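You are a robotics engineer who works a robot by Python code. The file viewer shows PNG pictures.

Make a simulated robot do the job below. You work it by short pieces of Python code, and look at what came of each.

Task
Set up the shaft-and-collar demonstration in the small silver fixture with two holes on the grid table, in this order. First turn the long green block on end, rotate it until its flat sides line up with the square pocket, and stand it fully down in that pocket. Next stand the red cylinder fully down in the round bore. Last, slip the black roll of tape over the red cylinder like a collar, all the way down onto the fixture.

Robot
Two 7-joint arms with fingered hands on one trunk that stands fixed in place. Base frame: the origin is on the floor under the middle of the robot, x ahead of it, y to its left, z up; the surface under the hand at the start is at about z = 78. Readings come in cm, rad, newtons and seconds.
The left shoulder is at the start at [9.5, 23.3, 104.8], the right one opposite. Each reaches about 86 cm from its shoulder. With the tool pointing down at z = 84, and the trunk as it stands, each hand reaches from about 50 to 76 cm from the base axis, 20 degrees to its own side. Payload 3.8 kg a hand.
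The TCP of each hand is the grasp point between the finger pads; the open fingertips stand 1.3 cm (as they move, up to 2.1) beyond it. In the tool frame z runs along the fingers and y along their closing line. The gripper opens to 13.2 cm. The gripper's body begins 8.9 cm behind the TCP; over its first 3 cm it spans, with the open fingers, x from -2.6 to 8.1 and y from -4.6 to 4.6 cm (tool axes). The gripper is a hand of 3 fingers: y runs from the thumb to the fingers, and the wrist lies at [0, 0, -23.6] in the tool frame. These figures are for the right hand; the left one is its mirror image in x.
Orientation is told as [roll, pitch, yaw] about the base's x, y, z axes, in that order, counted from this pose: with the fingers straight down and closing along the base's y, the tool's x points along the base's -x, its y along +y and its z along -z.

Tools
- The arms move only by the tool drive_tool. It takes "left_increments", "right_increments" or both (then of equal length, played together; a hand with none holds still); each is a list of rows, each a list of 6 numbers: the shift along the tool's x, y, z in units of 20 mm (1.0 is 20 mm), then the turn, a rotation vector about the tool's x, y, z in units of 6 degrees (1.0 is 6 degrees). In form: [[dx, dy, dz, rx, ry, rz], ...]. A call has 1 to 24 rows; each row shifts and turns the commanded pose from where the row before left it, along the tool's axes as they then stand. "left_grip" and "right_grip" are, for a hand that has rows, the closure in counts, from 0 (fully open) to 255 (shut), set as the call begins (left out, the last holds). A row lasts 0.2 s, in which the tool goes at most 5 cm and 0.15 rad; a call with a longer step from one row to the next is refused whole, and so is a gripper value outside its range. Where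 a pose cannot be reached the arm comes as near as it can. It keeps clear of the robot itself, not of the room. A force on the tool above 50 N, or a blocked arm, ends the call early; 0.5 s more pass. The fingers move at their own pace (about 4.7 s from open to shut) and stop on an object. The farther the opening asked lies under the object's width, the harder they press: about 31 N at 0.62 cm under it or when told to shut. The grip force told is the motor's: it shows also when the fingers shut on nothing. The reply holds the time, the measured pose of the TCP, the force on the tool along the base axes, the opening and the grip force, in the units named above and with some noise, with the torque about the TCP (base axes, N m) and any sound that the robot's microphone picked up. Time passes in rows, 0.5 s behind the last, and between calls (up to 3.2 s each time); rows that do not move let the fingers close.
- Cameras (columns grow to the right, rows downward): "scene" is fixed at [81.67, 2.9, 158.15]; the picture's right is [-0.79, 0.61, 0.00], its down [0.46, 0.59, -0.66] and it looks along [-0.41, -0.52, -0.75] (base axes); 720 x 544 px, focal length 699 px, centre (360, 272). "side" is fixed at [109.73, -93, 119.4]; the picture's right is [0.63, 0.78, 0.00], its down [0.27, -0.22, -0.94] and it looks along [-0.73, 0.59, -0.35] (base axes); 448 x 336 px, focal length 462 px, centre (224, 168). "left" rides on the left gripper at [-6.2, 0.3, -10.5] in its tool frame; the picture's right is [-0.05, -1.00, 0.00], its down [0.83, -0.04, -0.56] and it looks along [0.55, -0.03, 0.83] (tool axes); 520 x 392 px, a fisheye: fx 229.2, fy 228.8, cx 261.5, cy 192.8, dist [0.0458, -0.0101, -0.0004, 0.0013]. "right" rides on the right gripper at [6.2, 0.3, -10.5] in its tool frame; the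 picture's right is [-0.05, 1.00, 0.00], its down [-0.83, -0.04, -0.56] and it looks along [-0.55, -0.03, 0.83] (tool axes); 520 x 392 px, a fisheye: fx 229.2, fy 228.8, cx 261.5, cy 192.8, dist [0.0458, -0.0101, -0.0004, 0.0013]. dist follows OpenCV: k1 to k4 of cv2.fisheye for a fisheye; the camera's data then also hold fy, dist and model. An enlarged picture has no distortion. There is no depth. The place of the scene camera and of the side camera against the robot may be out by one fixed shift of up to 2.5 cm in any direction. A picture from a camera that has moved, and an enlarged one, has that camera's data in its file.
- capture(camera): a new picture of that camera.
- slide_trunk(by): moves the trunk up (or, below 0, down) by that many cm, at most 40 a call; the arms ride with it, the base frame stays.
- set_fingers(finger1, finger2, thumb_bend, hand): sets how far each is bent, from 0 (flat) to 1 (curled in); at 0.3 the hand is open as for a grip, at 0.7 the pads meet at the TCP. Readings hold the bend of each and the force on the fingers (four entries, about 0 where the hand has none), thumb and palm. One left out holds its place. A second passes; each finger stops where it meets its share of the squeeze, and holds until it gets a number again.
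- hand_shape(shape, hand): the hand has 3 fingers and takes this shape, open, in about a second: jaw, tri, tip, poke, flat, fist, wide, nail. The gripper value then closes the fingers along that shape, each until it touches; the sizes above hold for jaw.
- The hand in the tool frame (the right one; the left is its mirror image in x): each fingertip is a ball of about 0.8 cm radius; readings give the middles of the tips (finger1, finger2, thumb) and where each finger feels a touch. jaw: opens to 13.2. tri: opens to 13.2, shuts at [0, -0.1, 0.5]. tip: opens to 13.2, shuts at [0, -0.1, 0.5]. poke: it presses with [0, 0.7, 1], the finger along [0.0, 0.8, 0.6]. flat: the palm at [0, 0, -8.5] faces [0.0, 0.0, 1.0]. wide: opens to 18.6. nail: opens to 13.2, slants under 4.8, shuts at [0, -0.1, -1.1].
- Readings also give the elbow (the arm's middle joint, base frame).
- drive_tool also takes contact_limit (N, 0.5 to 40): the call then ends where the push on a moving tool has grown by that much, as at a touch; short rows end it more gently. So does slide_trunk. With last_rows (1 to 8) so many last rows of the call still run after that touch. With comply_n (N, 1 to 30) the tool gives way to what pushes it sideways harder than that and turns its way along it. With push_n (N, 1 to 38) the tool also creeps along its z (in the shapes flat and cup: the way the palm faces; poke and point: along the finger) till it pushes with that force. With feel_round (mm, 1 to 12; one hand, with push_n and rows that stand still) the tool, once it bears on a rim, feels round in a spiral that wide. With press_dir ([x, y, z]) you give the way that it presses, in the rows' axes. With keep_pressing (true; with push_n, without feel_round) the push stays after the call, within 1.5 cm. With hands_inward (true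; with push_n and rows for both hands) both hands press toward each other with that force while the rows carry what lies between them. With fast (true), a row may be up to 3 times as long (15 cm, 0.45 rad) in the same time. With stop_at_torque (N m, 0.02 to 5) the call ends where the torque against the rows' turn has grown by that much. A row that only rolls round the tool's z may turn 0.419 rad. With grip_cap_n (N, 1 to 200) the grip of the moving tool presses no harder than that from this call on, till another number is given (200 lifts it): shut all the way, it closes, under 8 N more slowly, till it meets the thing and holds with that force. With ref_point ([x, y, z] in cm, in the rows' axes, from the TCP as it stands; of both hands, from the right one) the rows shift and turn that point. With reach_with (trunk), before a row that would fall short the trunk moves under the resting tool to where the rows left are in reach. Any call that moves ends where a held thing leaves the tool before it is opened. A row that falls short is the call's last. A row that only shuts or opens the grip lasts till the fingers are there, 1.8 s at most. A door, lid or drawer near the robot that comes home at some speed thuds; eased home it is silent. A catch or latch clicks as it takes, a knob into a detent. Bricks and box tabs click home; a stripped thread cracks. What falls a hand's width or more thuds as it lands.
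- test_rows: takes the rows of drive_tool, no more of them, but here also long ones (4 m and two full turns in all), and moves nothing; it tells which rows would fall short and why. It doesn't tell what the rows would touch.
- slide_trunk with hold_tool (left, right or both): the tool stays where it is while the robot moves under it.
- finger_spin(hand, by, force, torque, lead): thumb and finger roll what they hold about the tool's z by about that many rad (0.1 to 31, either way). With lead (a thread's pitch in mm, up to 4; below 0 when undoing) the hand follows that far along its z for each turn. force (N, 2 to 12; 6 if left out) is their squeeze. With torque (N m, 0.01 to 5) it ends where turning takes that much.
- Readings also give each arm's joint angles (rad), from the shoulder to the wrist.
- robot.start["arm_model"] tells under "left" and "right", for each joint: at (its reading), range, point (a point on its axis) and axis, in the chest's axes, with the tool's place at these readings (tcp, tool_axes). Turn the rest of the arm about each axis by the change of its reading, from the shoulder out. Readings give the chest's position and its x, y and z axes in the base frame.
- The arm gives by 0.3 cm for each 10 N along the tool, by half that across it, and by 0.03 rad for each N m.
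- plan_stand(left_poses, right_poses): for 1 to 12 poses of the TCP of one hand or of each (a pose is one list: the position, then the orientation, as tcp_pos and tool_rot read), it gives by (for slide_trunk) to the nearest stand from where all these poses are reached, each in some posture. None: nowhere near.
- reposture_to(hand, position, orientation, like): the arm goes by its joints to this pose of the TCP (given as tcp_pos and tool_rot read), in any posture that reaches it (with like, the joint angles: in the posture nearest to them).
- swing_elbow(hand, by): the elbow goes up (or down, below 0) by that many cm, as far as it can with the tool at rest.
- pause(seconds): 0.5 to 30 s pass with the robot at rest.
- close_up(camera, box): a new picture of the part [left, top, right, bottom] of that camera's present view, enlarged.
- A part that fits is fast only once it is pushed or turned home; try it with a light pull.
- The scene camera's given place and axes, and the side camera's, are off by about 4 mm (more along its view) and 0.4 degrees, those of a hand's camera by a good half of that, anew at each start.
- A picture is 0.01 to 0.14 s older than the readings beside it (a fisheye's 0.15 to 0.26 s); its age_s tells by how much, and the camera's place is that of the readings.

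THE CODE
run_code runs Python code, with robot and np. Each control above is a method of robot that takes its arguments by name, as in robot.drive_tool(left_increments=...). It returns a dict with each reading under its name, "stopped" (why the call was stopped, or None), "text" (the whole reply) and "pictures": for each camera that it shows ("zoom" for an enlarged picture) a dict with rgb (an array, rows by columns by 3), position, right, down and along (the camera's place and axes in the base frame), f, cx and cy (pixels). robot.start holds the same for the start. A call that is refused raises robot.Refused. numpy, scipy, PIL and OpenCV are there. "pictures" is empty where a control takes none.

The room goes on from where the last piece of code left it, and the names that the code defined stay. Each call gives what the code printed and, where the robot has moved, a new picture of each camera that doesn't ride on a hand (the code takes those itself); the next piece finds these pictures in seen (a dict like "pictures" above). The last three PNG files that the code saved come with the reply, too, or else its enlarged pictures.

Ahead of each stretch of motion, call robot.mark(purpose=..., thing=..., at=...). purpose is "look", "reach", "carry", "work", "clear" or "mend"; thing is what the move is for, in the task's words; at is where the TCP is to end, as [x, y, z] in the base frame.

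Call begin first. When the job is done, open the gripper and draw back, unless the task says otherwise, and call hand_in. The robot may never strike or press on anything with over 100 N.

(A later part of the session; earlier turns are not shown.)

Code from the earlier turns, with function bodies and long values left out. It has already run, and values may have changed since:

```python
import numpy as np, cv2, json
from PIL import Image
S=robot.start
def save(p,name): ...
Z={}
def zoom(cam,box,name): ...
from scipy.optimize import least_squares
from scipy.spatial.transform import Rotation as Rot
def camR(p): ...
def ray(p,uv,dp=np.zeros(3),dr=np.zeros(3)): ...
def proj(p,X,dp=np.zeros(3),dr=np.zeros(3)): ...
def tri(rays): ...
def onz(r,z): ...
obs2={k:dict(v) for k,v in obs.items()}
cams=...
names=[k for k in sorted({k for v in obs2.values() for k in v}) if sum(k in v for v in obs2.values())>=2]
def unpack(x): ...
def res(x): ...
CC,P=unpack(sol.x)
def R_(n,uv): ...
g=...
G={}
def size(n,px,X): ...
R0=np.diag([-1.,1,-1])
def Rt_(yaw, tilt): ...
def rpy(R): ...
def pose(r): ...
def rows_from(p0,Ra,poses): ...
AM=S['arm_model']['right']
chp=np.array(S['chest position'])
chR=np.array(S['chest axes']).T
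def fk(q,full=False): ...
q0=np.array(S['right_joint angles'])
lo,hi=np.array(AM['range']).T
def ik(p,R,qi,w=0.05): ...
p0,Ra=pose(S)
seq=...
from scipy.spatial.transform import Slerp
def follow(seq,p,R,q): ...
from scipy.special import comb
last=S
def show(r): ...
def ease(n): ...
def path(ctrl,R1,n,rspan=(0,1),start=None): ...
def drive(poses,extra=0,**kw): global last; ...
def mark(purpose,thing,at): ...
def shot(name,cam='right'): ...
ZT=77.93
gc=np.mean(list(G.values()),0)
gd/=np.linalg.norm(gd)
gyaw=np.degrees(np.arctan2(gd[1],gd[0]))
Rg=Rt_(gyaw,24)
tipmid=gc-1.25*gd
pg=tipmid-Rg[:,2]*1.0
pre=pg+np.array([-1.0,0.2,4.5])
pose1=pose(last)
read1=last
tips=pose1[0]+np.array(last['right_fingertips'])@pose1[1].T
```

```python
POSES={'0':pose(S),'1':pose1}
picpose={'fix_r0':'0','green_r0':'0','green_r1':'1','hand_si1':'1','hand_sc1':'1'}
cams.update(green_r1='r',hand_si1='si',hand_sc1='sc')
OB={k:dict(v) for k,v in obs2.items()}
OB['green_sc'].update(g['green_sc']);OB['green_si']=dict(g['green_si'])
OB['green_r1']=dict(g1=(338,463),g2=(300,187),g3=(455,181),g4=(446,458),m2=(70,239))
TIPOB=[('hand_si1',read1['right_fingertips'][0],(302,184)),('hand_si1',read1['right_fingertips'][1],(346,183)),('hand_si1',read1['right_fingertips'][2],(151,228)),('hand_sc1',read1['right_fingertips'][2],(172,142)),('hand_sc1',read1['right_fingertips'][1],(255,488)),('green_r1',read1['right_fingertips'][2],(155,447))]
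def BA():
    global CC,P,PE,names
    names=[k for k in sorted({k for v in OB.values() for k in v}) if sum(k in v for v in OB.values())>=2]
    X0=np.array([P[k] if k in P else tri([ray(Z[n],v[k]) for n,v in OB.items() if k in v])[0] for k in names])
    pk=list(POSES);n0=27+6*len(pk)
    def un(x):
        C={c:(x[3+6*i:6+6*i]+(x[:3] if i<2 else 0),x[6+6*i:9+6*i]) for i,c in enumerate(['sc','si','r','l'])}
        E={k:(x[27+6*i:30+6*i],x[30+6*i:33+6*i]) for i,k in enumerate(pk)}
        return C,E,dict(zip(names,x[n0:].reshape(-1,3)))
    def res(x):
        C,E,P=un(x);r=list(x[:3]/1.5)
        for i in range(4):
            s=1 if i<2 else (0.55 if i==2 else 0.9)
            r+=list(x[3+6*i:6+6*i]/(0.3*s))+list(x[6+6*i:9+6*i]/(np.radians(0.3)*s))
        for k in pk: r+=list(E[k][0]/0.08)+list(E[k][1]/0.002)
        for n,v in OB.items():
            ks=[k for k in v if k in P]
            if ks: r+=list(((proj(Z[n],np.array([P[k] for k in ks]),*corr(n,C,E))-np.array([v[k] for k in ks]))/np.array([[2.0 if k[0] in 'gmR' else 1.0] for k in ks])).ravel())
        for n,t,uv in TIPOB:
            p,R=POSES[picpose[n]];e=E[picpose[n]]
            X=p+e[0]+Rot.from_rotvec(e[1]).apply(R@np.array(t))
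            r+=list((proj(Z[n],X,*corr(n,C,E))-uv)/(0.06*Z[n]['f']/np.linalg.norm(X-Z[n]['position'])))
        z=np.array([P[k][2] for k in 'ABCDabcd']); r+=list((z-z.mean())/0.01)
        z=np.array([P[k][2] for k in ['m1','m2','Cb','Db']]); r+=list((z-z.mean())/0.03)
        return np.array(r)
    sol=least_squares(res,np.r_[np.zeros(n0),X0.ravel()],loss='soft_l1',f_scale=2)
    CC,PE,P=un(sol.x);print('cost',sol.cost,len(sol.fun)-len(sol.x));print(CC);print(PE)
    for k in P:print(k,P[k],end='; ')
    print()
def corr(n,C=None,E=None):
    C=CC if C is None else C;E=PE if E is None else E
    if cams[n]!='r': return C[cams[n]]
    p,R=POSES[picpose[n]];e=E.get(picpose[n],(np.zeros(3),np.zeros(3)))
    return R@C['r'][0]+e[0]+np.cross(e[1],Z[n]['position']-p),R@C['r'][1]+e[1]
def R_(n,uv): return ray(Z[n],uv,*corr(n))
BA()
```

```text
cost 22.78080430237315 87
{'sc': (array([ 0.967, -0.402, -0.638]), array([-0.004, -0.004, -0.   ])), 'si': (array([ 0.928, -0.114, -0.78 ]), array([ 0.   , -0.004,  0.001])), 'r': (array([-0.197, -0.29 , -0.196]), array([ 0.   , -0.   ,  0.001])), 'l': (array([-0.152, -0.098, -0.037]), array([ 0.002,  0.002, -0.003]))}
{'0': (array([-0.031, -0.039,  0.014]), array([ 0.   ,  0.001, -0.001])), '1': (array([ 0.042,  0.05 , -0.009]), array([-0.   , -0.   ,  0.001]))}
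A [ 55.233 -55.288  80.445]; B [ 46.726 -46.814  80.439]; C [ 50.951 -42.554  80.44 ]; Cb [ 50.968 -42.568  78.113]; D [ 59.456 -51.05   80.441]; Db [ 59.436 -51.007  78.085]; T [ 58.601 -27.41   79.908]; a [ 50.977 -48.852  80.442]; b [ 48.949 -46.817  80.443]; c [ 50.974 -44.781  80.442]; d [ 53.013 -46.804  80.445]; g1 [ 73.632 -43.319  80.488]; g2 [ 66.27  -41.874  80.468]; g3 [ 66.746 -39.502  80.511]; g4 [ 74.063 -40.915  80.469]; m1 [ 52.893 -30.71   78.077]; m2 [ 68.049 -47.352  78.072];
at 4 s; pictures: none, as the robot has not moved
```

```python
ZT=78.08
G={k:P[k] for k in ['g1','g2','g3','g4']}
gc=np.mean(list(G.values()),0);gd=(G['g1']+G['g4']-G['g2']-G['g3']);gd[2]=0;gd/=np.linalg.norm(gd)
gyaw=np.degrees(np.arctan2(gd[1],gd[0]));print(gc,gyaw)
Rg=Rt_(gyaw,23)
tipmid=gc-1.25*gd;tipmid[2]=ZT+1.5
pg=tipmid-Rg@np.array([0,-0.05,0.5])
mark('reach','long green block',pg)
r=drive(path([pg],Rg,7),right_grip=165,contact_limit=4)
if r['stopped'] is None:
    last=robot.drive_tool(right_increments=[[0]*6],right_grip=255,grip_cap_n=18);show(last)
pose2=pose(last);read2=last
zoom('side',[275,212,355,282],'hand_si2')
shot('r2')
```

```text
[ 70.177 -41.402  80.484] -11.016251752392881
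t 6.5 stopped None
  tcp_pos [68.76, -40.95, 79.84]
  tool_rot [-0.002, -0.402, -0.189]
  force [0.2, 0.6, 0.1]
  wrist_torque [0.04, -0.02, 0.02]
  opening 4.72
  finger_force 0.1
  finger forces [0.3, 0.1, 0.0, 0.0, 0.0, 0.0]
  fingertips [[1.26, 3.09, 0.48], [-1.1, 3.15, 0.46], [-0.04, -3.24, 0.41]]
  joint angles [-1.014, 2.548, 1.227, 1.075, -1.34, 0.894, 2.093]
  | right_shape: jaw
  | right_bend: [0.56, 0.56, 0.56]
  | right_touch: [[1.6, 3.1, 1.45], -, -]
  | right_elbow: [31.29, -43.19, 109.89]
  | right joints allow a turn about the tool's z of: [0.873, -5.061]
  | trunk travel left (down, up): [-33.7, 14.5]
  | chest position: [4.84, -0.09, 103.82]
t 8.3 stopped None
  tcp_pos [68.76, -40.97, 79.84]
  tool_rot [-0.002, -0.402, -0.189]
  force [0.3, -1.0, 0.2]
  wrist_torque [-0.01, 0.0, -0.06]
  opening 2.27
  finger_force 18.6
  finger forces [8.0, 7.4, 0.0, 0.1, 15.4, 0.1]
  fingertips [[1.21, 2.04, 0.48], [-1.24, 2.01, 0.47], [0.03, -1.71, 0.32]]
  joint angles [-1.014, 2.548, 1.227, 1.077, -1.342, 0.894, 2.093]
  | right_mean force: [-0.03, -0.04, 0.12]
  | right_shape: jaw
  | right_bend: [0.63, 0.63, 0.65]
  | right_touch: [[1.2, 1.53, 0.42], [-1.06, 1.44, 0.36], [-0.04, -1.0, 0.37]]
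  | right_elbow: [31.29, -43.19, 109.89]
  | right joints allow a turn about the tool's z of: [0.873, -5.061]
  | trunk travel left (down, up): [-33.7, 14.5]
  | chest position: [4.85, -0.09, 103.82]
hand_si2 {'position': array([109.73, -93.  , 119.4 ]), 'right': array([0.628, 0.778, 0.   ]), 'down': array([ 0.273, -0.221, -0.936]), 'along': array([-0.728,  0.588, -0.351]), 'f': 2215.6, 'cx': -212.8, 'cy': -211.2, 'age_s': 0.099, 'rgb': (336, 448, 3)}
at 8 s; pictures: scene, side, hand_si2.png, r2.png
```

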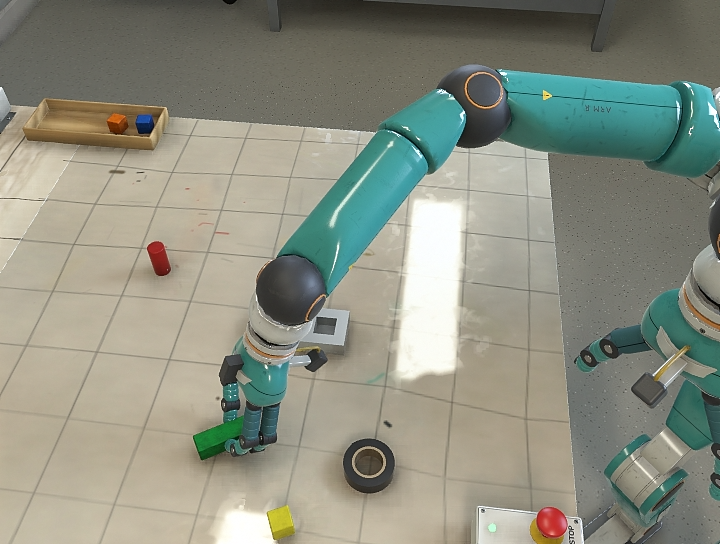

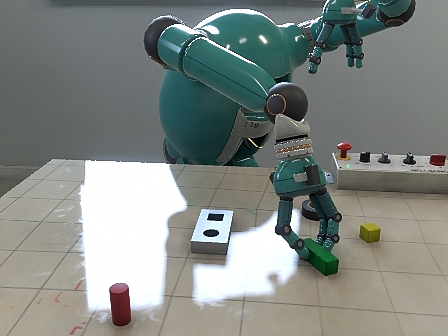

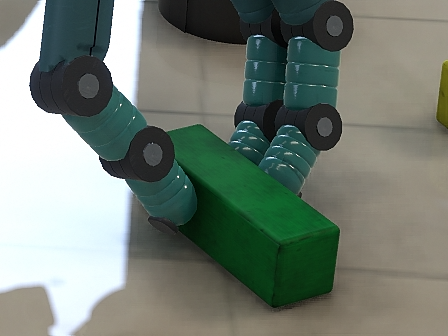

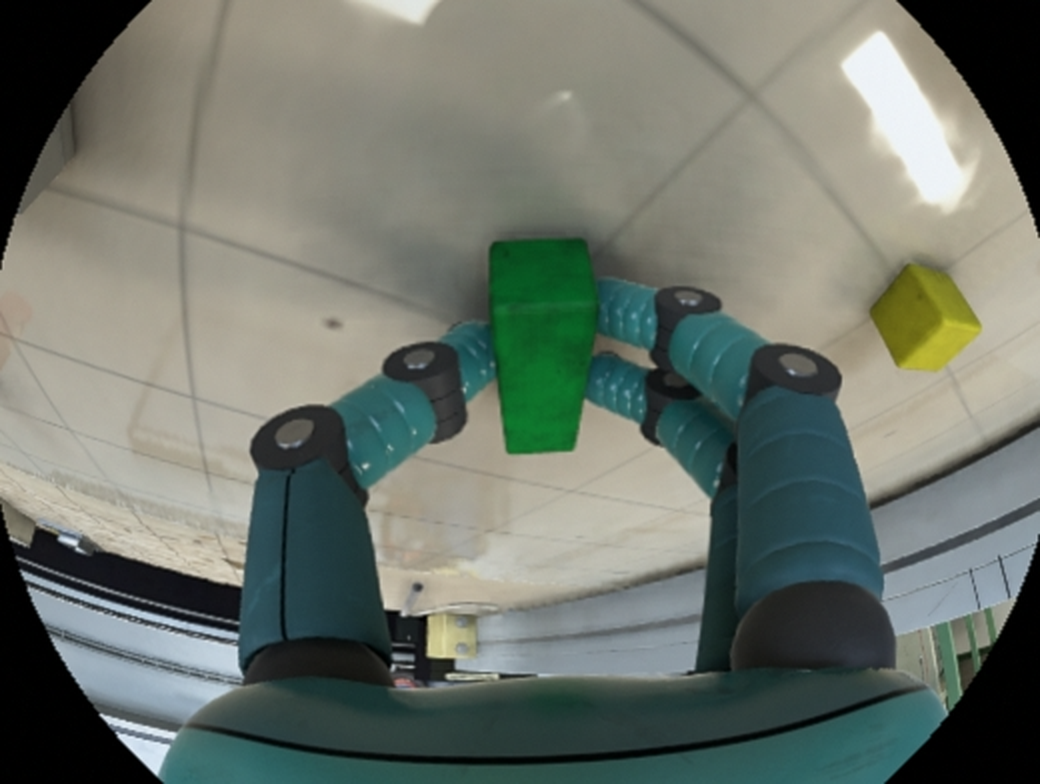

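```python
zoom('right',[210,108,334,238],'green_r2')
# block frame: z from lower (far) end to upper end, y = tool y
p,R=pose2
by=np.array([-gd[1],gd[0],0]);bz=-gd;bx=np.cross(by,bz)
Rb=np.array([bx,by,bz]).T
cb=gc.copy();cb[2]=ZT+1.22
B_R=R.T@Rb;B_c=R.T@(cb-p);B_c[1]=0.18;print(B_c,B_R)
pk=np.mean([P[k] for k in 'abcd'],0)
fd=P['A']+P['D']-P['B']-P['C'];fyaw=np.degrees(np.arctan2(fd[1],fd[0]));print(pk,fyaw)
def Rblock(fyaw):
    a=np.radians(fyaw);y=np.array([np.cos(a),np.sin(a),0]);z=np.array([0,0,1.]);return np.array([np.cross(y,z),y,z]).T
Rh=Rblock(fyaw)@B_R.T
ph=pk+[0,0,1.5+3.75]-Rh@B_c
print(ph,Rh,np.degrees(Rot.from_matrix(Rh@R.T).magnitude()))
def prof(n,a,b,ru,rd):
    v=np.array([max(0,min(1,(i+0.5-a)/ru,(b-i-0.5)/rd)) for i in range(n)]);return np.clip(np.cumsum(v)/v.sum(),0,1)
def bez(pts,s):
    pts=np.array(pts,float);m=len(pts)-1;return sum(comb(m,i)*s**i*(1-s)**(m-i)*pts[i] for i in range(m+1))
def path2(ctrl,R1,sp,sr):
    p,R=pose(last);sl=Slerp([0,1],Rot.from_matrix([R,R1]))
    return [(bez([p]+list(ctrl),a),sl(b).as_matrix()) for a,b in zip(sp,sr)]
pl=path2([p+[0,0,10],p+[-4,-1,14],ph+[0,0,6],ph],Rh,prof(24,0,24,3,6),prof(24,2,24,4,5))
corn=np.array([[x,y,z] for x in(-1.25,1.25) for y in(-1.25,1.25) for z in(-3.75,3.75)])
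rows=rows_from(*pose(last),pl)
for (a,B),rw in zip(pl,rows):
    W=a+(B_c+corn@B_R.T)@B.T
    print(a,'low',W[W[:,2].argmin()],'cam',a+B@[8.1,0,-9],'wrist',a+B@[0,0,-23.6],round(np.linalg.norm(rw[:3])*2,2),round(np.radians(np.linalg.norm(rw[3:])*6),3))
print(robot.test_rows(right_increments=rows)['text'])
```

```text
green_r2 {'position': array([ 59.21, -38.83,  87.07]), 'right': array([0.235, 0.972, 0.017]), 'down': array([ 0.528, -0.142,  0.837]), 'along': array([ 0.816, -0.188, -0.547]), 'f': 860.4, 'cx': 215.8, 'cy': 342.8, 'age_s': 0.201, 'rgb': (520, 520, 3)}
[-1.145  0.18   1.074] [[-0.391 -0.003  0.92 ]
 [-0.002  1.     0.002]
 [-0.92  -0.001 -0.391]]
[ 50.978 -46.813  80.443] -44.93077004289606
[ 50.467 -47.067  87.166] [[ 0.274  0.709  0.649]
 [ 0.279 -0.705  0.652]
 [ 0.92   0.002 -0.391]] 141.1670700796542
[ 68.758 -40.97   80.179] low [ 73.681 -43.016  78.389] cam [ 57.981 -38.891  85.293] wrist [ 59.698 -39.189 101.898] 0.34 0.0
[ 68.731 -40.977  81.166] low [ 73.654 -43.023  79.375] cam [ 57.954 -38.898  86.279] wrist [ 59.671 -39.196 102.884] 0.99 0.0
[ 68.608 -41.011  82.706] low [ 73.5   -43.091  80.871] cam [ 57.875 -38.871  87.888] wrist [ 59.651 -39.399 104.481] 1.55 0.018
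[ 68.321 -41.091  84.387] low [ 73.116 -43.269  82.415] cam [ 57.728 -38.779  89.777] wrist [ 59.665 -39.999 106.315] 1.71 0.053
[ 67.873 -41.222  85.888] low [ 72.497 -43.542  83.683] cam [ 57.53  -38.651  91.634] wrist [ 59.681 -41.03  108.02 ] 1.57 0.088
[ 67.26  -41.407  87.213] low [ 71.624 -43.884  84.674] cam [ 57.301 -38.538  93.474] wrist [ 59.631 -42.533 109.518] 1.47 0.123
[ 66.481 -41.648  88.365] low [ 70.524 -44.24   85.439] cam [ 57.005 -38.535  95.229] wrist [ 59.365 -44.343 110.704] 1.41 0.141
[ 65.542 -41.944  89.345] low [ 69.245 -44.583  86.036] cam [ 56.584 -38.696  96.817] wrist [ 58.789 -46.243 111.546] 1.39 0.141
[ 64.453 -42.293  90.158] low [ 67.802 -44.908  86.473] cam [ 56.04  -39.021  98.227] wrist [ 57.906 -48.201 112.048] 1.4 0.141
[ 63.23  -42.692  90.804] low [ 66.22  -45.212  86.761] cam [ 55.377 -39.506  99.452] wrist [ 56.728 -50.18  112.219] 1.44 0.141
[ 61.893 -43.134  91.285] low [ 64.525 -45.491  86.909] cam [ 54.604 -40.143 100.479] wrist [ 55.274 -52.143 112.069] 1.49 0.141
[ 60.467 -43.611  91.602] low [ 62.75  -45.739  86.924] cam [ 53.737 -40.92  101.301] wrist [ 53.573 -54.051 111.613] 1.54 0.141
[ 58.985 -44.111  91.758] low [ 60.934 -45.95   86.813] cam [ 52.794 -41.821 101.908] wrist [ 51.661 -55.866 110.867] 1.57 0.141
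[ 57.482 -44.623  91.751] low [ 59.118 -46.118  86.583] cam [ 51.801 -42.826 102.292] wrist [ 49.582 -57.548 109.848] 1.59 0.141
[ 55.998 -45.133  91.584] low [ 57.351 -46.236  86.237] cam [ 50.79  -43.909 102.446] wrist [ 47.389 -59.061 108.579] 1.58 0.141
[ 54.581 -45.623  91.254] low [ 55.683 -46.294  85.781] cam [ 49.797 -45.044 102.362] wrist [ 45.142 -60.369 107.08 ] 1.54 0.141
[ 53.282 -46.076  90.764] low [ 54.172 -46.282  85.215] cam [ 48.866 -46.199 102.037] wrist [ 42.909 -61.435 105.374] 1.46 0.141
[ 52.156 -46.47   90.11 ] low [ 52.878 -46.19   84.54 ] cam [ 48.044 -47.339 101.466] wrist [ 40.765 -62.229 103.484] 1.36 0.141
[ 51.33  -46.761  89.368] low [ 51.93  -45.981  83.831] cam [ 47.452 -48.405 100.721] wrist [ 38.855 -62.696 101.51 ] 1.15 0.141
[ 50.837 -46.936  88.659] low [ 51.368 -45.703  83.197] cam [ 47.107 -49.289  99.935] wrist [ 37.349 -62.835  99.714] 0.88 0.127
[ 50.589 -47.024  88.042] low [ 51.094 -45.442  82.669] cam [ 46.93  -49.93   99.212] wrist [ 36.298 -62.77   98.279] 0.67 0.099
[ 50.492 -47.058  87.567] low [ 50.994 -45.23   82.272] cam [ 46.86  -50.356  98.637] wrist [ 35.625 -62.627  97.239] 0.49 0.07
[ 50.469 -47.067  87.268] low [ 50.975 -45.093  82.026] cam [ 46.844 -50.597  98.269] wrist [ 35.257 -62.503  96.61 ] 0.3 0.042
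[ 50.467 -47.067  87.166] low [ 49.211 -46.816  81.943] cam [ 46.843 -50.675  98.142] wrist [ 35.141 -62.455  96.4  ] 0.1 0.014
every row is in reach
right fingertips at the last pose, as now bent (base frame): [[52.6, -47.8, 88.3], [52.0, -48.5, 86.1], [49.5, -45.6, 87.3]]
at 8 s; pictures: scene, side, green_r2.png
```

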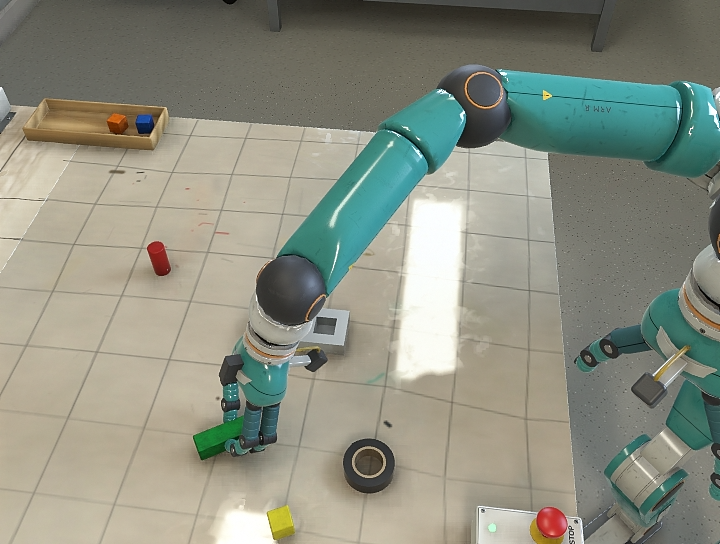

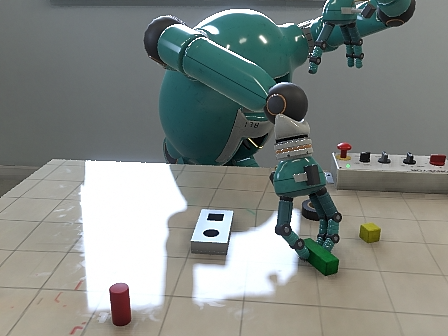

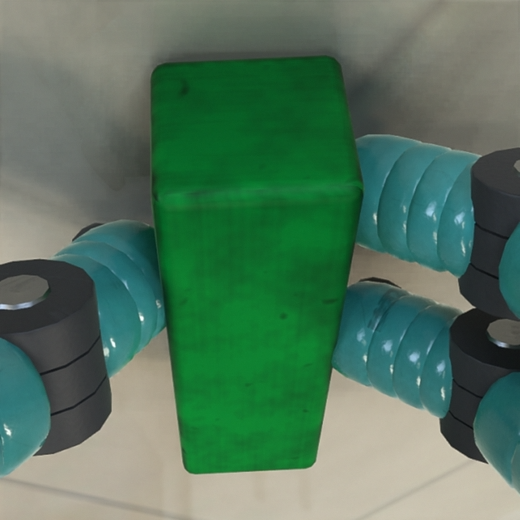

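```python
mark('carry','long green block',ph)
drive(pl)
pose3=pose(last);read3=last
zoom('scene',[252,268,372,358],'hov_sc')
zoom('side',[179,168,263,231],'hov_si')
zoom('right',[190,108,345,268],'hov_r')
```

```text
t 13.6 stopped None
  tcp_pos [50.56, -47.07, 87.4]
  tool_rot [0.015, 1.167, -2.337]
  force [0.1, -0.1, -0.5]
  wrist_torque [0.02, -0.02, 0.04]
  opening 2.29
  finger_force 17.9
  finger forces [7.6, 8.7, 0.0, 0.0, 16.1, 0.0]
  fingertips [[1.21, 2.04, 0.48], [-1.23, 1.92, 0.37], [0.03, -1.71, 0.32]]
  joint angles [-0.827, 1.749, 0.826, 1.527, 0.171, 0.84, 2.824]
  | right_shape: jaw
  | right_bend: [0.63, 0.63, 0.65]
  | right_touch: [[1.13, 1.48, 0.39], [-1.09, 1.41, 0.4], [0.01, -1.04, 0.4]]
  | right_elbow: [9.31, -55.55, 109.94]
  | right joints allow a turn about the tool's z of: [0.175, -6.283]
  | trunk travel left (down, up): [-33.7, 14.5]
  | chest position: [4.89, 0.04, 103.53]
hov_sc {'position': array([ 81.67,   2.9 , 158.15]), 'right': array([-0.79 ,  0.613,  0.   ]), 'down': array([ 0.459,  0.592, -0.662]), 'along': array([-0.406, -0.523, -0.749]), 'f': 4192.2, 'cx': 648.0, 'cy': 26.0, 'age_s': 0.123, 'rgb': (544, 720, 3)}
hov_si {'position': array([109.73, -93.  , 119.4 ]), 'right': array([0.628, 0.778, 0.   ]), 'down': array([ 0.273, -0.221, -0.936]), 'along': array([-0.728,  0.588, -0.351]), 'f': 2461.7, 'cx': 240.0, 'cy': 0.0, 'age_s': 0.125, 'rgb': (336, 448, 3)}
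hov_r {'position': array([ 45.55, -52.47,  97.19]), 'right': array([ 0.695, -0.718, -0.042]), 'down': array([-0.617, -0.566, -0.546]), 'along': array([ 0.369,  0.405, -0.837]), 'f': 687.8, 'cx': 238.9, 'cy': 276.6, 'age_s': 0.226, 'rgb': (520, 520, 3)}
at 14 s; pictures: scene, side, hov_sc.png, hov_si.png, hov_r.png
```

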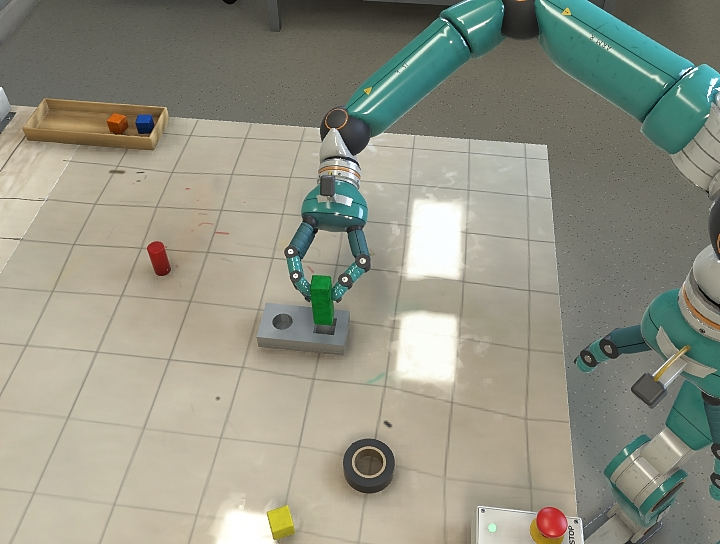

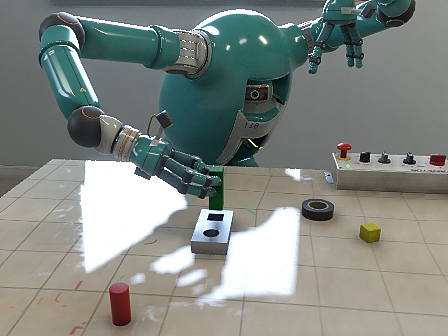

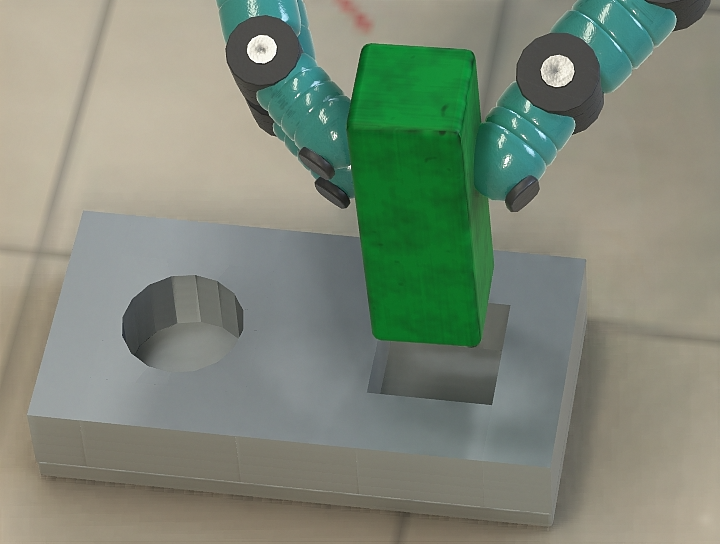

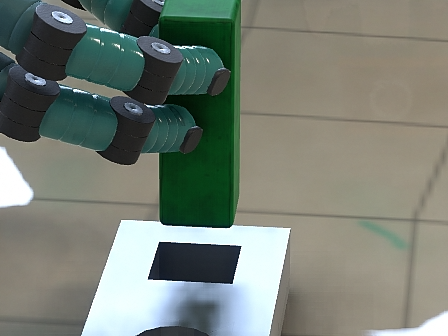

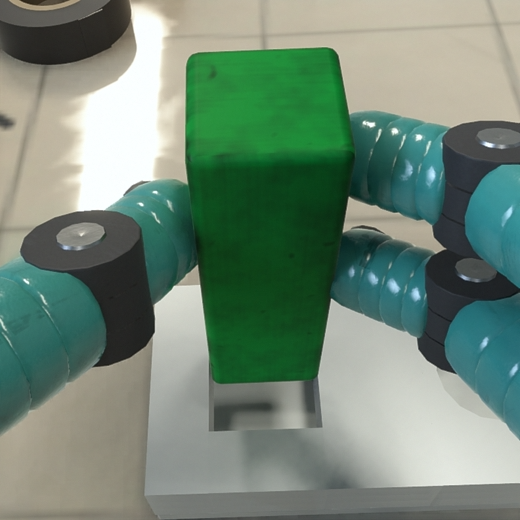

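```python
POSES['3']=pose3;POSES['2']=pose2
cams.update(hov_r='r',hov_si='si',hov_sc='sc',hov_si2='si',green_r2='r');picpose.update(hov_r='3',hov_si='3',hov_sc='3',green_r2='2')
zoom('side',[172,160,264,229],'hov_si2')
OB['hov_r']=dict(b=(209,431.5),a=(322.5,427.5),B=(145,495),C=(161,286))
BA()
def gmask(n):
    im=Z[n]['rgb'].astype(float);r,g_,b=im[...,0],im[...,1],im[...,2]
    m=((g_>1.5*r+3)&(g_>1.45*b)&(g_>12)).astype(np.uint8)
    m=cv2.morphologyEx(m,cv2.MORPH_OPEN,np.ones((5,5),np.uint8))
    k,l,st,_=cv2.connectedComponentsWithStats(m);return (l==1+st[1:,4].argmax()).astype(np.uint8)
ang=np.radians(np.arange(0,360,3));DIR=np.c_[np.cos(ang),np.sin(ang)]
def supp(m):
    y,x=np.nonzero(m);h=cv2.convexHull(np.c_[x,y].astype(np.int32))[:,0]+0.5
    return (h@DIR.T).max(0)+0.4
def boxsupp(n,c,R,w,L,rr):
    pts=c+np.array([[x*(w/2-rr),y*(w/2-rr),z*(L/2-rr)] for x in(-1,1) for y in(-1,1) for z in(-1,1)])@R.T
    uv=proj(Z[n],pts,*corr(n));dep=(pts-Z[n]['position'])@Z[n]['along']
    return (uv@DIR.T+(rr*Z[n]['f']/dep)[:,None]).max(0)
pk=np.mean([P[k] for k in 'abcd'],0);fd=P['A']+P['D']-P['B']-P['C'];fyaw=np.degrees(np.arctan2(fd[1],fd[0]));RB=Rblock(fyaw)
def fitblock(ns,c0):
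    sp={n:supp(gmask(n)) for n in ns}
    f=lambda x:np.concatenate([boxsupp(n,x[:3],Rot.from_rotvec(x[3:6]).as_matrix()@RB,*x[6:9])-sp[n] for n in ns])
    s=least_squares(f,np.r_[c0,0,0,0,2.45,7.5,0.15],loss='soft_l1');print(ns,s.x[:3]-pk,np.degrees(s.x[3:6]),s.x[6:],'rms',s.fun.std());return s.x
xa=fitblock(['hov_sc','hov_si2'],pk+[0,0,5.4]);xb=fitblock(['hov_sc','hov_si2','hov_r'],pk+[0,0,5.4]);xc=fitblock(['hov_sc','hov_r'],pk+[0,0,5.4])
print('kin',pose3[0]+pose3[1]@B_c-pk,np.degrees(Rot.from_matrix(pose3[1]@B_R@RB.T).as_rotvec()))
```

```text
hov_si2 {'position': array([109.73, -93.  , 119.4 ]), 'right': array([0.628, 0.778, 0.   ]), 'down': array([ 0.273, -0.221, -0.936]), 'along': array([-0.728,  0.588, -0.351]), 'f': 2247.7, 'cx': 253.2, 'cy': 39.0, 'age_s': 0.125, 'rgb': (336, 448, 3)}
cost 32.043308809374004 95
{'sc': (array([ 1.131, -0.487, -0.595]), array([-0.003, -0.002, -0.001])), 'si': (array([ 0.994, -0.219, -0.711]), array([-0.001, -0.004,  0.001])), 'r': (array([-0.15 , -0.276, -0.155]), array([0.002, 0.001, 0.001])), 'l': (array([-0.224, -0.083, -0.05 ]), array([ 0.003,  0.002, -0.004]))}
{'0': (array([-0.085, -0.06 ,  0.009]), array([ 0.001,  0.001, -0.002])), '1': (array([ 0.013, -0.005, -0.063]), array([-0.   , -0.   ,  0.001])), '3': (array([0.086, 0.079, 0.061]), array([ 0.   , -0.   ,  0.001])), '2': (array([ 0., -0., -0.]), array([-0., -0., -0.]))}
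A [ 55.123 -55.362  80.339]; B [ 46.598 -46.877  80.332]; C [ 50.859 -42.621  80.333]; Cb [ 50.855 -42.625  77.999]; D [ 59.359 -51.117  80.334]; Db [ 59.337 -51.073  77.972]; T [ 58.521 -27.449  79.785]; a [ 50.86  -48.913  80.336]; b [ 48.819 -46.876  80.335]; c [ 50.863 -44.841  80.335]; d [ 52.906 -46.866  80.338]; g1 [ 73.575 -43.375  80.373]; g2 [ 66.199 -41.927  80.361]; g3 [ 66.678 -39.555  80.4  ]; g4 [ 74.007 -40.971  80.354]; m1 [ 52.793 -30.749  77.962]; m2 [ 67.975 -47.411  77.959]; 
['hov_sc', 'hov_si2'] [0.234 0.086 5.727] [1.27  1.199 0.212] [2.428 7.224 0.045] rms 3.3533409423363953
['hov_sc', 'hov_si2', 'hov_r'] [0.221 0.103 5.739] [0.429 1.462 1.132] [2.473 7.393 0.116] rms 3.1629489406087465
['hov_sc', 'hov_r'] [0.215 0.093 5.717] [0.287 1.422 1.075] [2.501 7.647 0.225] rms 0.6086405007313075
kin [0.21  0.053 5.59 ] [-0.209 -0.068  0.128]
at 14 s; pictures: hov_si2.png
```

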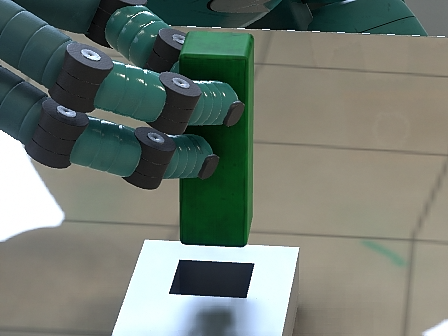

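```python
gm0=gmask
def gmask(n):
    if cams[n]!='si': return gm0(n)
    im=cv2.GaussianBlur(Z[n]['rgb'],(3,3),0).astype(float);r,g_,b=im[...,0],im[...,1],im[...,2]
    m=((g_>1.3*r+2)&(g_>1.25*b+1)&(g_>8)).astype(np.uint8)
    m=cv2.morphologyEx(m,cv2.MORPH_OPEN,np.ones((5,5),np.uint8))
    k,l,st,_=cv2.connectedComponentsWithStats(m);return (l==1+st[1:,4].argmax()).astype(np.uint8)
xa=fitblock(['hov_sc','hov_si2'],pk+[0,0,5.4]);xb=fitblock(['hov_sc','hov_si2','hov_r'],pk+[0,0,5.4])
n='hov_si2';im=cv2.resize(Z[n]['rgb'],None,fx=2,fy=2,interpolation=cv2.INTER_CUBIC)
cs,_=cv2.findContours(cv2.resize(gmask(n),None,fx=2,fy=2,interpolation=cv2.INTER_NEAREST),0,1);cv2.drawContours(im,cs,-1,(255,255,0),1)
for u in proj(Z[n],xb[:3]+corn@(Rot.from_rotvec(xb[3:6]).as_matrix()@RB).T,*corr(n)): cv2.circle(im,(int(u[0]*2),int(u[1]*2)),2,(255,0,0),-1)
Image.fromarray(im).save('ov.png')
```

```text
['hov_sc', 'hov_si2'] [0.234 0.089 5.741] [1.199 1.098 0.222] [2.464 7.389 0.139] rms 2.9269837877801783
['hov_sc', 'hov_si2', 'hov_r'] [0.218 0.101 5.739] [0.429 1.421 1.072] [2.485 7.451 0.148] rms 2.6652549877453033
at 14 s; pictures: ov.png
```

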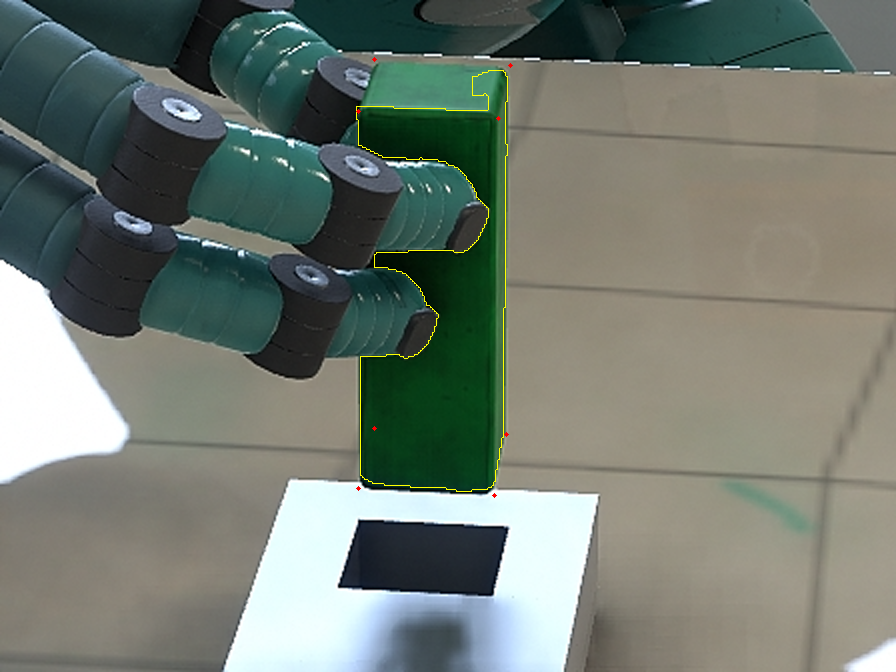

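```python
gmask=gm0
p,R=pose(last)
x=xc;dR=Rot.from_rotvec(-x[3:6]).as_matrix()
ct=pk+[0,0,3.8+0.5]
pt=ct+dR@(p-x[:3]);Rn=dR@R
mark('carry','long green block',pt-[0,0,2.45])
drive(path([pt+[0,0,0.5],pt],Rn,5))
POSES['4']=pose(last)
for n,c,b in [('h4_sc','scene',[252,268,372,358]),('h4_si','side',[172,160,264,229]),('h4_r','right',[190,108,345,268])]:
    zoom(c,b,n);cams[n]={'scene':'sc','side':'si','right':'r'}[c];picpose[n]='4'
PE['4']=PE['3']
x4=fitblock(['h4_sc','h4_r'],ct);fitblock(['h4_sc','h4_r','h4_si'],ct)
```

```text
t 14.8 stopped None
  tcp_pos [50.13, -47.04, 86.09]
  tool_rot [0.054, 1.179, -2.325]
  force [-0.1, 0.6, 0.0]
  wrist_torque [-0.01, -0.05, 0.01]
  opening 2.29
  finger_force 17.7
  finger forces [7.6, 8.7, 0.0, 0.0, 16.3, 0.1]
  fingertips [[1.21, 2.04, 0.48], [-1.23, 1.92, 0.37], [0.03, -1.71, 0.32]]
  joint angles [-0.806, 1.744, 0.757, 1.555, 0.241, 0.803, 2.731]
  | right_shape: jaw
  | right_bend: [0.63, 0.63, 0.65]
  | right_touch: [[1.3, 1.5, 0.42], [-1.14, 1.35, 0.47], [-0.09, -1.11, 0.38]]
  | right_elbow: [9.2, -55.76, 109.45]
  | right joints allow a turn about the tool's z of: [0.349, -6.283]
  | trunk travel left (down, up): [-33.7, 14.5]
  | chest position: [4.89, 0.04, 103.53]
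h4_sc {'position': array([ 81.67,   2.9 , 158.15]), 'right': array([-0.79 ,  0.613,  0.   ]), 'down': array([ 0.459,  0.592, -0.662]), 'along': array([-0.406, -0.523, -0.749]), 'f': 4192.2, 'cx': 648.0, 'cy': 26.0, 'age_s': 0.11, 'rgb': (544, 720, 3)}
h4_si {'position': array([109.73, -93.  , 119.4 ]), 'right': array([0.628, 0.778, 0.   ]), 'down': array([ 0.273, -0.221, -0.936]), 'along': array([-0.728,  0.588, -0.351]), 'f': 2247.7, 'cx': 253.2, 'cy': 39.0, 'age_s': 0.112, 'rgb': (336, 448, 3)}
h4_r {'position': array([ 45.02, -52.22,  95.67]), 'right': array([ 0.678, -0.735, -0.029]), 'down': array([-0.621, -0.551, -0.558]), 'along': array([ 0.394,  0.396, -0.83 ]), 'f': 687.8, 'cx': 238.9, 'cy': 276.6, 'age_s': 0.213, 'rgb': (520, 520, 3)}
['h4_sc', 'h4_r'] [-0.054  0.124  4.426] [ 0.562 -0.07  -0.226] [2.469 7.589 0.211] rms 1.0818491144300595
['h4_sc', 'h4_r', 'h4_si'] [-0.054  0.121  4.419] [ 0.599 -0.097 -0.136] [2.446 7.546 0.176] rms 3.5938289992712305
at 15 s; pictures: scene, side, h4_sc.png, h4_si.png, h4_r.png
```

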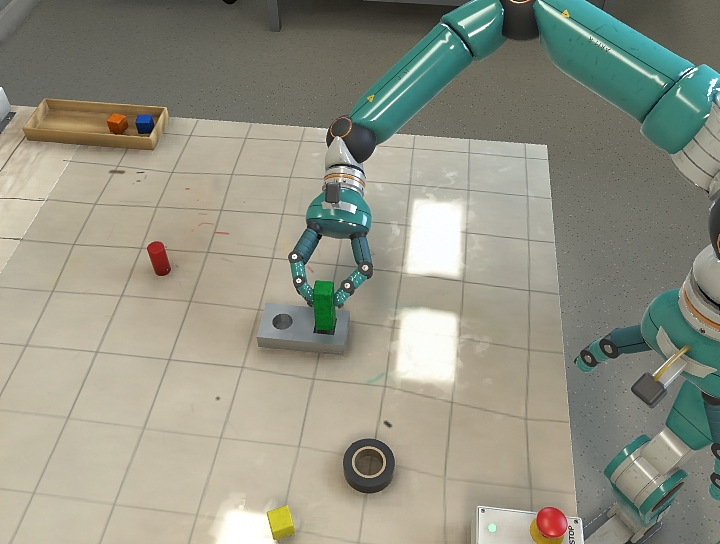

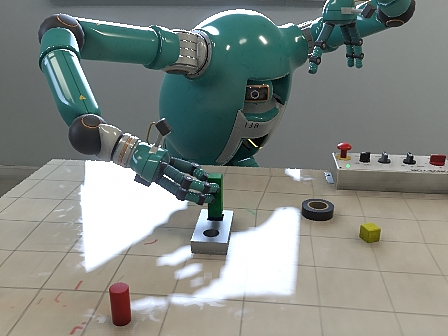

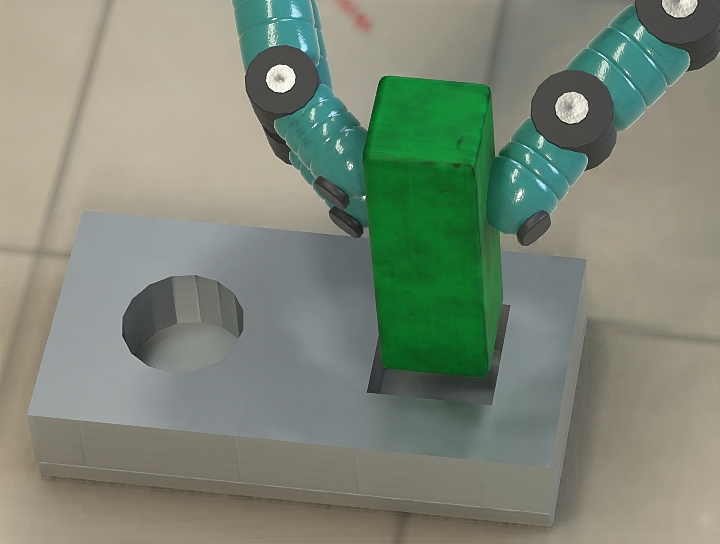

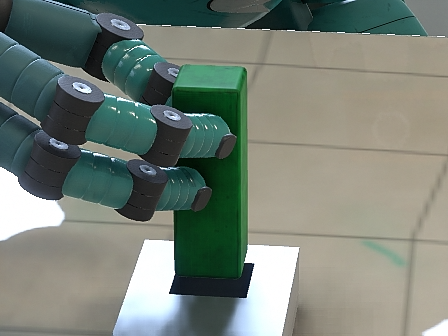

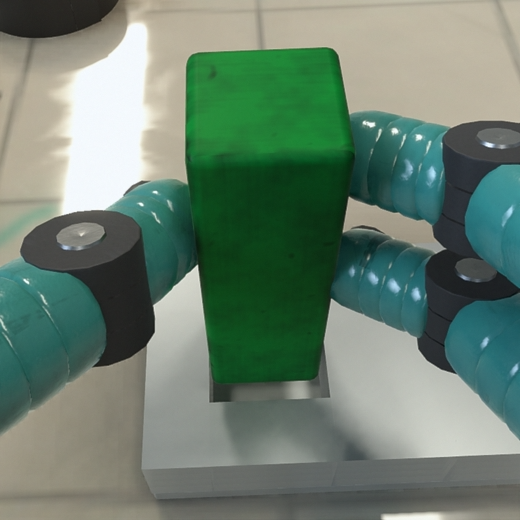

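```python
p,R=pose(last)
d=np.array([0.05,-0.15,0])
zs=[0.1,0.3,0.55,0.8,1.15,1.55,1.9,2.15,2.33,2.47,2.59,2.7,2.8,2.9]
drive([(p+d*min(1,(i+1)/1.3)-[0,0,z],R) for i,z in enumerate(zs)],contact_limit=4)
POSES['5']=pose(last)
for n,c,b in [('h5_sc','scene',[252,268,372,358]),('h5_si','side',[172,160,264,229]),('h5_r','right',[190,108,345,268])]:
    zoom(c,b,n);cams[n]={'scene':'sc','side':'si','right':'r'}[c];picpose[n]='5'
print('went down',p[2]-pose(last)[0][2])
```

```text
t 17.7 stopped stopped in row 12 (right hand): the force on the tool changed by as much as was asked; the commanded pose now lies on the row's line, as far along as the tool got
  tcp_pos [50.37, -47.11, 83.73]
  tool_rot [0.056, 1.178, -2.325]
  force [-1.0, -0.1, 0.5]
  wrist_torque [0.0, -0.02, -0.03]
  opening 2.31
  finger_force 17.9
  finger forces [7.8, 8.9, 0.1, 0.0, 16.6, 0.0]
  fingertips [[1.15, 1.98, 0.39], [-1.23, 1.92, 0.37], [0.03, -1.71, 0.32]]
  joint angles [-0.764, 1.808, 0.613, 1.52, 0.386, 0.826, 2.594]
  | right_shape: jaw
  | right_bend: [0.63, 0.64, 0.65]
  | right_touch: [[1.17, 1.46, 0.38], [-1.19, 1.41, 0.4], [0.01, -1.03, 0.36]]
  | right_elbow: [11.04, -55.57, 109.7]
  | right joints allow a turn about the tool's z of: [0.349, -6.283]
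  | trunk travel left (down, up): [-33.7, 14.5]
  | chest position: [4.89, 0.05, 103.53]
  | stopped in row 12 (right hand): the force on the tool changed by as much as was asked; the commanded pose now lies on the row's line, as far along as the tool got
h5_sc {'position': array([ 81.67,   2.9 , 158.15]), 'right': array([-0.79 ,  0.613,  0.   ]), 'down': array([ 0.459,  0.592, -0.662]), 'along': array([-0.406, -0.523, -0.749]), 'f': 4192.2, 'cx': 648.0, 'cy': 26.0, 'age_s': 0.109, 'rgb': (544, 720, 3)}
h5_si {'position': array([109.73, -93.  , 119.4 ]), 'right': array([0.628, 0.778, 0.   ]), 'down': array([ 0.273, -0.221, -0.936]), 'along': array([-0.728,  0.588, -0.351]), 'f': 2247.7, 'cx': 253.2, 'cy': 39.0, 'age_s': 0.11, 'rgb': (336, 448, 3)}
h5_r {'position': array([ 45.11, -52.41,  93.38]), 'right': array([ 0.678, -0.734, -0.027]), 'down': array([-0.62 , -0.552, -0.557]), 'along': array([ 0.395,  0.395, -0.83 ]), 'f': 687.8, 'cx': 238.9, 'cy': 276.6, 'age_s': 0.211, 'rgb': (520, 520, 3)}
went down 2.3599999999999994
at 18 s; pictures: scene, side, h5_sc.png, h5_si.png, h5_r.png
```

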